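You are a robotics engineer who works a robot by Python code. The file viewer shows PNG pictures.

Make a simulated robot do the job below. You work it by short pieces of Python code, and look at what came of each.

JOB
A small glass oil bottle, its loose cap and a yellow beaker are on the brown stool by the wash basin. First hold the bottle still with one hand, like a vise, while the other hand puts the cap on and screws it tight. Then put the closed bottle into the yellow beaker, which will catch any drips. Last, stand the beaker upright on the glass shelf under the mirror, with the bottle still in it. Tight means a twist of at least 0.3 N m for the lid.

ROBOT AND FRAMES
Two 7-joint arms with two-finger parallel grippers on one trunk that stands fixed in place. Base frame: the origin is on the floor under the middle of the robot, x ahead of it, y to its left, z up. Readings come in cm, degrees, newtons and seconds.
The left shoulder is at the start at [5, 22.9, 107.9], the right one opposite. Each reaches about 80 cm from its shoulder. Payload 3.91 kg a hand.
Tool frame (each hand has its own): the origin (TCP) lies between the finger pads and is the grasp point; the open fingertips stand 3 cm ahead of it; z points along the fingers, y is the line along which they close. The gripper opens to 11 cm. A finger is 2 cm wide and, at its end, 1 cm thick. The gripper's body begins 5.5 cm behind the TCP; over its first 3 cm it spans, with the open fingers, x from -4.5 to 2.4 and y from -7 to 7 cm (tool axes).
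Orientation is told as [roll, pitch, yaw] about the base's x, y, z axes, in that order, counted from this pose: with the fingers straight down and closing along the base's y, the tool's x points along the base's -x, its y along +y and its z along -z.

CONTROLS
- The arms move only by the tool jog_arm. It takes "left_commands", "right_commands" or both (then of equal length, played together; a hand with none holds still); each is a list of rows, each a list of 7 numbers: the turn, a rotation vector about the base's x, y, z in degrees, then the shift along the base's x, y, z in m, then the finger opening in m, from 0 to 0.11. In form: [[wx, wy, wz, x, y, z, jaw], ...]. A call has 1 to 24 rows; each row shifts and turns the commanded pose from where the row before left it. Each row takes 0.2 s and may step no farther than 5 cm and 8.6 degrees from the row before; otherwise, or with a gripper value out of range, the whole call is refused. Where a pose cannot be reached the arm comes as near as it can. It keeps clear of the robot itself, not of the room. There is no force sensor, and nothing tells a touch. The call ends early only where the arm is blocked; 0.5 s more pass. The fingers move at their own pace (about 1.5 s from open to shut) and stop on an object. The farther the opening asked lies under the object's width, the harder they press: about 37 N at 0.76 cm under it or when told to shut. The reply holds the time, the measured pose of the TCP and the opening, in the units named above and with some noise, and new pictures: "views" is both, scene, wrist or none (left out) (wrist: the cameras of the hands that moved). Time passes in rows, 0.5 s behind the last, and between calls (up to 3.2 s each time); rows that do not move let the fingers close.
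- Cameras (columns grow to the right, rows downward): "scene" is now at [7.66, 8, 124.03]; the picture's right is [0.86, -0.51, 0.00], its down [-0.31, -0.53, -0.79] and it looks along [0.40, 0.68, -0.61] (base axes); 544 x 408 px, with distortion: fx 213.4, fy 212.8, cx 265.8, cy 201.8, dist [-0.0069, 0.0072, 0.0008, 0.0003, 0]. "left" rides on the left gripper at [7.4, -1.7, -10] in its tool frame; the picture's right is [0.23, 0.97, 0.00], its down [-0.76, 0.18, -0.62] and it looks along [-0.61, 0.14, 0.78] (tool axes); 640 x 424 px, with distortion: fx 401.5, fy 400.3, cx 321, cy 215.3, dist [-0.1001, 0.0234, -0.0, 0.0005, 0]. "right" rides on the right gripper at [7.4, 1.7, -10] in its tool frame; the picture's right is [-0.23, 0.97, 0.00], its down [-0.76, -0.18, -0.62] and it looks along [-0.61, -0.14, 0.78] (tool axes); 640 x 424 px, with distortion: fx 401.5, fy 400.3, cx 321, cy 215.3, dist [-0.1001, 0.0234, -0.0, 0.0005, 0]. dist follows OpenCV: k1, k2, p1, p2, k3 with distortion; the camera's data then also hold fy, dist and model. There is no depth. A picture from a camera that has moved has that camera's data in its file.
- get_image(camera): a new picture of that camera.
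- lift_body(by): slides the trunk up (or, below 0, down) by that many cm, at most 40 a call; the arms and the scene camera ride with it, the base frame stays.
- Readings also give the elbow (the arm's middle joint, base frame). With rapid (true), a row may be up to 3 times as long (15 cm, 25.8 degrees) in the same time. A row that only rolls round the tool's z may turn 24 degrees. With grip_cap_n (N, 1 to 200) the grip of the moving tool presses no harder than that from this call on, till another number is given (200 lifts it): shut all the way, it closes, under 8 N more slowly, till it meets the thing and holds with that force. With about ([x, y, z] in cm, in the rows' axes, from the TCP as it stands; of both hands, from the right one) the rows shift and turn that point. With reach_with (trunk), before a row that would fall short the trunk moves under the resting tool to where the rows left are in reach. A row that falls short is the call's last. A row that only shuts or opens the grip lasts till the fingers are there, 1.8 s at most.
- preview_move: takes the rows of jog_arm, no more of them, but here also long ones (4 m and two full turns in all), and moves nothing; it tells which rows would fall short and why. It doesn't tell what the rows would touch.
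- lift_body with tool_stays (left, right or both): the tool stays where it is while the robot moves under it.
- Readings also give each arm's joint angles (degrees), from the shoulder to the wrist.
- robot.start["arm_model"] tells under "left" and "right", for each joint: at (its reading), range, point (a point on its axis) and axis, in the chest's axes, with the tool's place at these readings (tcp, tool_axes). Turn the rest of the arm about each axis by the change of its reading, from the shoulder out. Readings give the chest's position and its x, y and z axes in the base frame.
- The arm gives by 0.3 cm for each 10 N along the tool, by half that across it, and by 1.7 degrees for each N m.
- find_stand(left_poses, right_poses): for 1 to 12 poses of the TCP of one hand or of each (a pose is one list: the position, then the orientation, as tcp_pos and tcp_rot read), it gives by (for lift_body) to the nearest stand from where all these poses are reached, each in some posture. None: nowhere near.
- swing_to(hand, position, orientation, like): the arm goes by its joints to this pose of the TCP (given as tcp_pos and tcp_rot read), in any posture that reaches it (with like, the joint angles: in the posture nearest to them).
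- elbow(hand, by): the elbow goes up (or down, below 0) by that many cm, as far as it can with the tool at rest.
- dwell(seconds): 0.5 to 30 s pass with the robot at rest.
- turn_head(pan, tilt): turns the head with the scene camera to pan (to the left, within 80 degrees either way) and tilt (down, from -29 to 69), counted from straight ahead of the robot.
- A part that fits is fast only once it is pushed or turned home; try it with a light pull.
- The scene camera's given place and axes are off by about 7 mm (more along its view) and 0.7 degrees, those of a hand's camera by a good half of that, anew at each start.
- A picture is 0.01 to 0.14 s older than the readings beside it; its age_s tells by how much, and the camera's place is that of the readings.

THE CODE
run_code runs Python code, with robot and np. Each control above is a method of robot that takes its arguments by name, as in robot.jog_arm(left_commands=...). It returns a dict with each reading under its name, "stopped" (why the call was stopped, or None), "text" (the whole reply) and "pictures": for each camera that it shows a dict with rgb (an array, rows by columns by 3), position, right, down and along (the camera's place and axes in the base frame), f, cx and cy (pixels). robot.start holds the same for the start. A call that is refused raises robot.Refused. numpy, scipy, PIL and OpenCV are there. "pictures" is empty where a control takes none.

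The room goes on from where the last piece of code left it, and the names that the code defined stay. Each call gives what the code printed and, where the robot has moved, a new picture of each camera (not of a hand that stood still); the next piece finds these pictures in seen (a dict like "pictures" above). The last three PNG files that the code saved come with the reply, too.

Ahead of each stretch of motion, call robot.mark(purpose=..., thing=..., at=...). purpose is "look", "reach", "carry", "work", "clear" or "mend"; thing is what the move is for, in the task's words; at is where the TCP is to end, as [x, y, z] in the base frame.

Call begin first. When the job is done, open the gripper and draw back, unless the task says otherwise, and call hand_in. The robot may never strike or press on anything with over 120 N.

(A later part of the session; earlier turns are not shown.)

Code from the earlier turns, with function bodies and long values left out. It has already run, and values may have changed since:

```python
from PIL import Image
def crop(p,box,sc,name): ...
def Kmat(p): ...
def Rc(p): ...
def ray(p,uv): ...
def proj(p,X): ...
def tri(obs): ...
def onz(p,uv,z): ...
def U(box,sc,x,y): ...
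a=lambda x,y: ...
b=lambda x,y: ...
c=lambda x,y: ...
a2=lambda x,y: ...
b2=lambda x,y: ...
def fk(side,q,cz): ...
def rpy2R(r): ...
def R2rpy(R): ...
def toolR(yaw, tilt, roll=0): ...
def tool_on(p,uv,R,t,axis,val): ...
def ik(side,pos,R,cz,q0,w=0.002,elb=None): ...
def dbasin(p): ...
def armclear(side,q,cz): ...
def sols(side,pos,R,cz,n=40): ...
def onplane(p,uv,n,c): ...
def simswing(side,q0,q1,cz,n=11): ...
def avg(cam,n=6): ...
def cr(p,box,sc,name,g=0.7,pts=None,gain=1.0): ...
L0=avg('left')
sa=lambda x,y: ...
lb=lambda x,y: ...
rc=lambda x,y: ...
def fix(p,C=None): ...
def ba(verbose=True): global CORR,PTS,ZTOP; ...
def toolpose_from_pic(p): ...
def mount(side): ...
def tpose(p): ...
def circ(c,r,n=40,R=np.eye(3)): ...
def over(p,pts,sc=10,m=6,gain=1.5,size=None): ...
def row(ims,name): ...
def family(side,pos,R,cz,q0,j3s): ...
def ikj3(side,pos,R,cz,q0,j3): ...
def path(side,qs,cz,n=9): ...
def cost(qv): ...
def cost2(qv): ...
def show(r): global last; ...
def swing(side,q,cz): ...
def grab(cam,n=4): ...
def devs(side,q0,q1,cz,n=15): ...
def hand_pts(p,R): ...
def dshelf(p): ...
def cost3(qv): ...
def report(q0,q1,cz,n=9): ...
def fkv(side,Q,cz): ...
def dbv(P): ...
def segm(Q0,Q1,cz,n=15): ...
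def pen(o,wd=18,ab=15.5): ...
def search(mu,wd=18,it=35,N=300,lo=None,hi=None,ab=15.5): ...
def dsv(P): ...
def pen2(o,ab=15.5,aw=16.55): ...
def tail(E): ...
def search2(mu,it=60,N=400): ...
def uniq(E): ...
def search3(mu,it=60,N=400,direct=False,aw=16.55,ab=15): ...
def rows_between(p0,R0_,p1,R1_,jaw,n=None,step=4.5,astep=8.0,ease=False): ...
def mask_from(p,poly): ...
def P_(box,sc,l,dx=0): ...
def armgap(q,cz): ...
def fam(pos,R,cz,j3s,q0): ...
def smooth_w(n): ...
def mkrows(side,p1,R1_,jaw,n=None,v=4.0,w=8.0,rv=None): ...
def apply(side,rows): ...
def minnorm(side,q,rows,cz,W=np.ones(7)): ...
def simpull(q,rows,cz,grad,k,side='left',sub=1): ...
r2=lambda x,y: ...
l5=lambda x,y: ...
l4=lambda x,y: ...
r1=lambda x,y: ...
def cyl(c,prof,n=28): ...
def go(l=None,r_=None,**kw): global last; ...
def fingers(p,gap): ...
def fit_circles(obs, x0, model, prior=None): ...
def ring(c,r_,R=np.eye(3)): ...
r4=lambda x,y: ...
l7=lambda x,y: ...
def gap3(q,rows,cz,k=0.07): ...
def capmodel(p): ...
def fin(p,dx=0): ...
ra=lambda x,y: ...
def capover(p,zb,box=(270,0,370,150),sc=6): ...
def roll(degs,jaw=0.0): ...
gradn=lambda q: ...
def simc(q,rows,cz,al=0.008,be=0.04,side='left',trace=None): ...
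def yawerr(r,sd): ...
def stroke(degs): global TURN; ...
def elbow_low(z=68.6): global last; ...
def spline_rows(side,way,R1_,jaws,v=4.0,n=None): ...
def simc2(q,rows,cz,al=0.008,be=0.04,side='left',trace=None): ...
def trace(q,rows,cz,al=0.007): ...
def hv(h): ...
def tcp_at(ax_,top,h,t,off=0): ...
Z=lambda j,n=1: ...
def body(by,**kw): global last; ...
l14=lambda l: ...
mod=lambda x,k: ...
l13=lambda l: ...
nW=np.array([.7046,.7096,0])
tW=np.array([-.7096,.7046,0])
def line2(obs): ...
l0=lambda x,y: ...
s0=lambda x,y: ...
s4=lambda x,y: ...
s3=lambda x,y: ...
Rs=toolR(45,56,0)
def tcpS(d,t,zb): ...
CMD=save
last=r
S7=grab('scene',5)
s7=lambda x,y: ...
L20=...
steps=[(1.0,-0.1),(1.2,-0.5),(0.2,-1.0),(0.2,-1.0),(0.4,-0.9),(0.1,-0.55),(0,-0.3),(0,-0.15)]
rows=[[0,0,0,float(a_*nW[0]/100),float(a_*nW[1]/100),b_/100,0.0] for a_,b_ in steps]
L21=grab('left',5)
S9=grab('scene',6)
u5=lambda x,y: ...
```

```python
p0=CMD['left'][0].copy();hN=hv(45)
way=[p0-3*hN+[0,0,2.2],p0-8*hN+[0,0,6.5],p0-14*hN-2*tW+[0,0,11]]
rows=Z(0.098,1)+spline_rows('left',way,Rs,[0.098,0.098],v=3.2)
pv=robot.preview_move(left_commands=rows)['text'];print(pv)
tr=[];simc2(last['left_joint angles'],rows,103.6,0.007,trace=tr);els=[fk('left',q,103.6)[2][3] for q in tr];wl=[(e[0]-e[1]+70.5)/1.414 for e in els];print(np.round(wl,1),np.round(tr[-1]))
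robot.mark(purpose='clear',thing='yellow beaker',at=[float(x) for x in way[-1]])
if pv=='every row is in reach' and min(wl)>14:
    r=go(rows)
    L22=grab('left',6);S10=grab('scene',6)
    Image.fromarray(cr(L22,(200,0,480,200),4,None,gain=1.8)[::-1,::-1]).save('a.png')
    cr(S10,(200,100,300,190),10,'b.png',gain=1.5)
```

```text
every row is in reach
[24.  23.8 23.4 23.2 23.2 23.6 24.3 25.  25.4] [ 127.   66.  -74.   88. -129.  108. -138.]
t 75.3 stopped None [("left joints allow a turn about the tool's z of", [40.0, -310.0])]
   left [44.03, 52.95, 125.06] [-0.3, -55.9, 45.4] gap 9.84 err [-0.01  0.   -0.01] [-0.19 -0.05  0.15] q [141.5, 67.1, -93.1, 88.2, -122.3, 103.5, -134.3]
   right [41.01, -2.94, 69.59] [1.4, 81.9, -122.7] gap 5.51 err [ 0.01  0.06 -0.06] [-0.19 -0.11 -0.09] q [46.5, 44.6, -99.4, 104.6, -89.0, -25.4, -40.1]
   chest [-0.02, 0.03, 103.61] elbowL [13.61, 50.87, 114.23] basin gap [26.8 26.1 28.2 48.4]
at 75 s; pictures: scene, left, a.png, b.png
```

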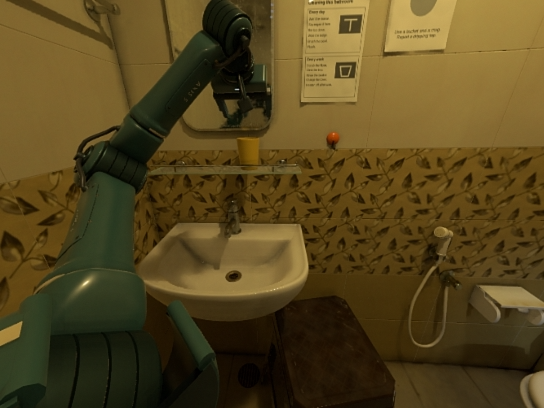

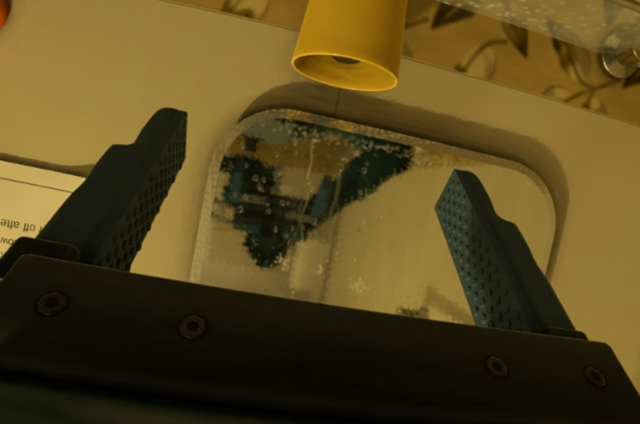

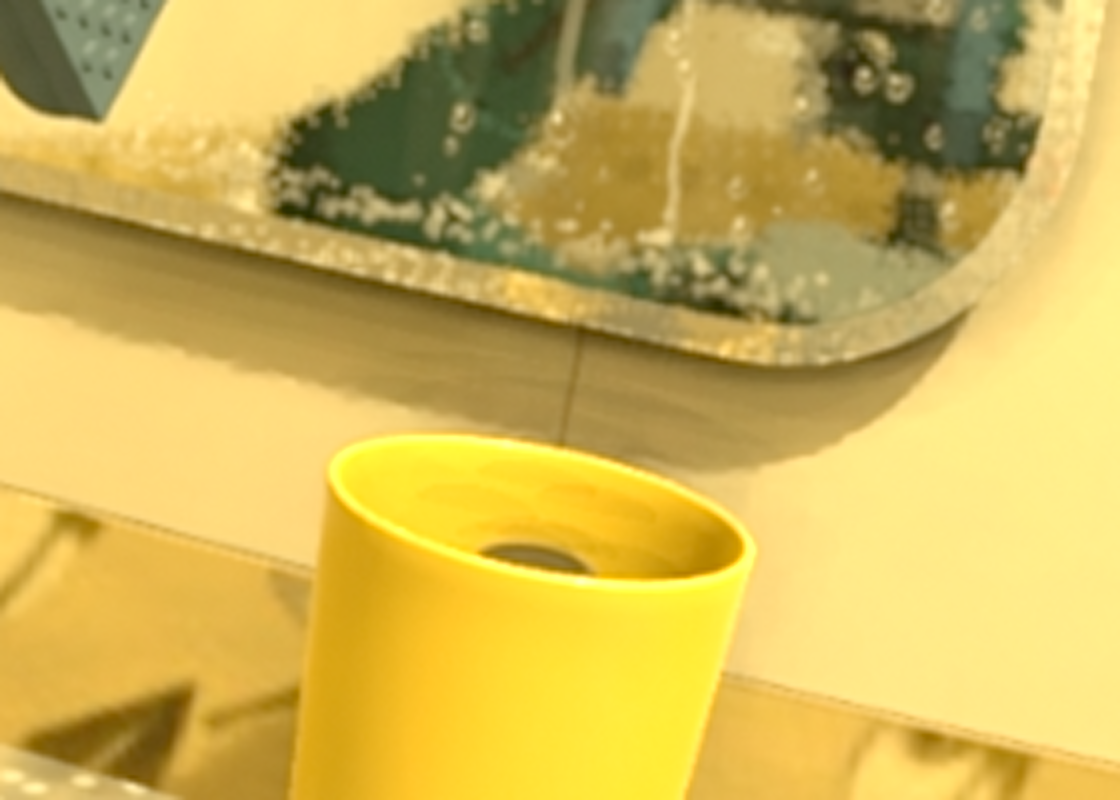

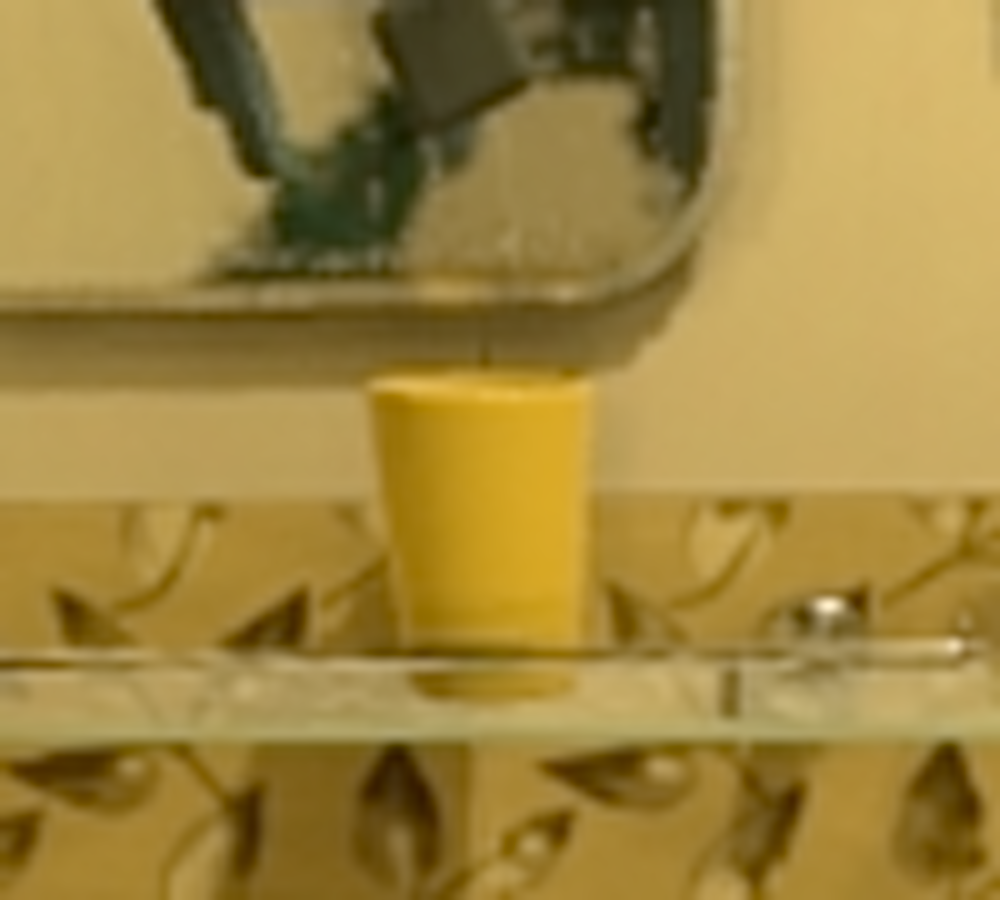

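Request:
hand_in()

```text
Handed in.
```

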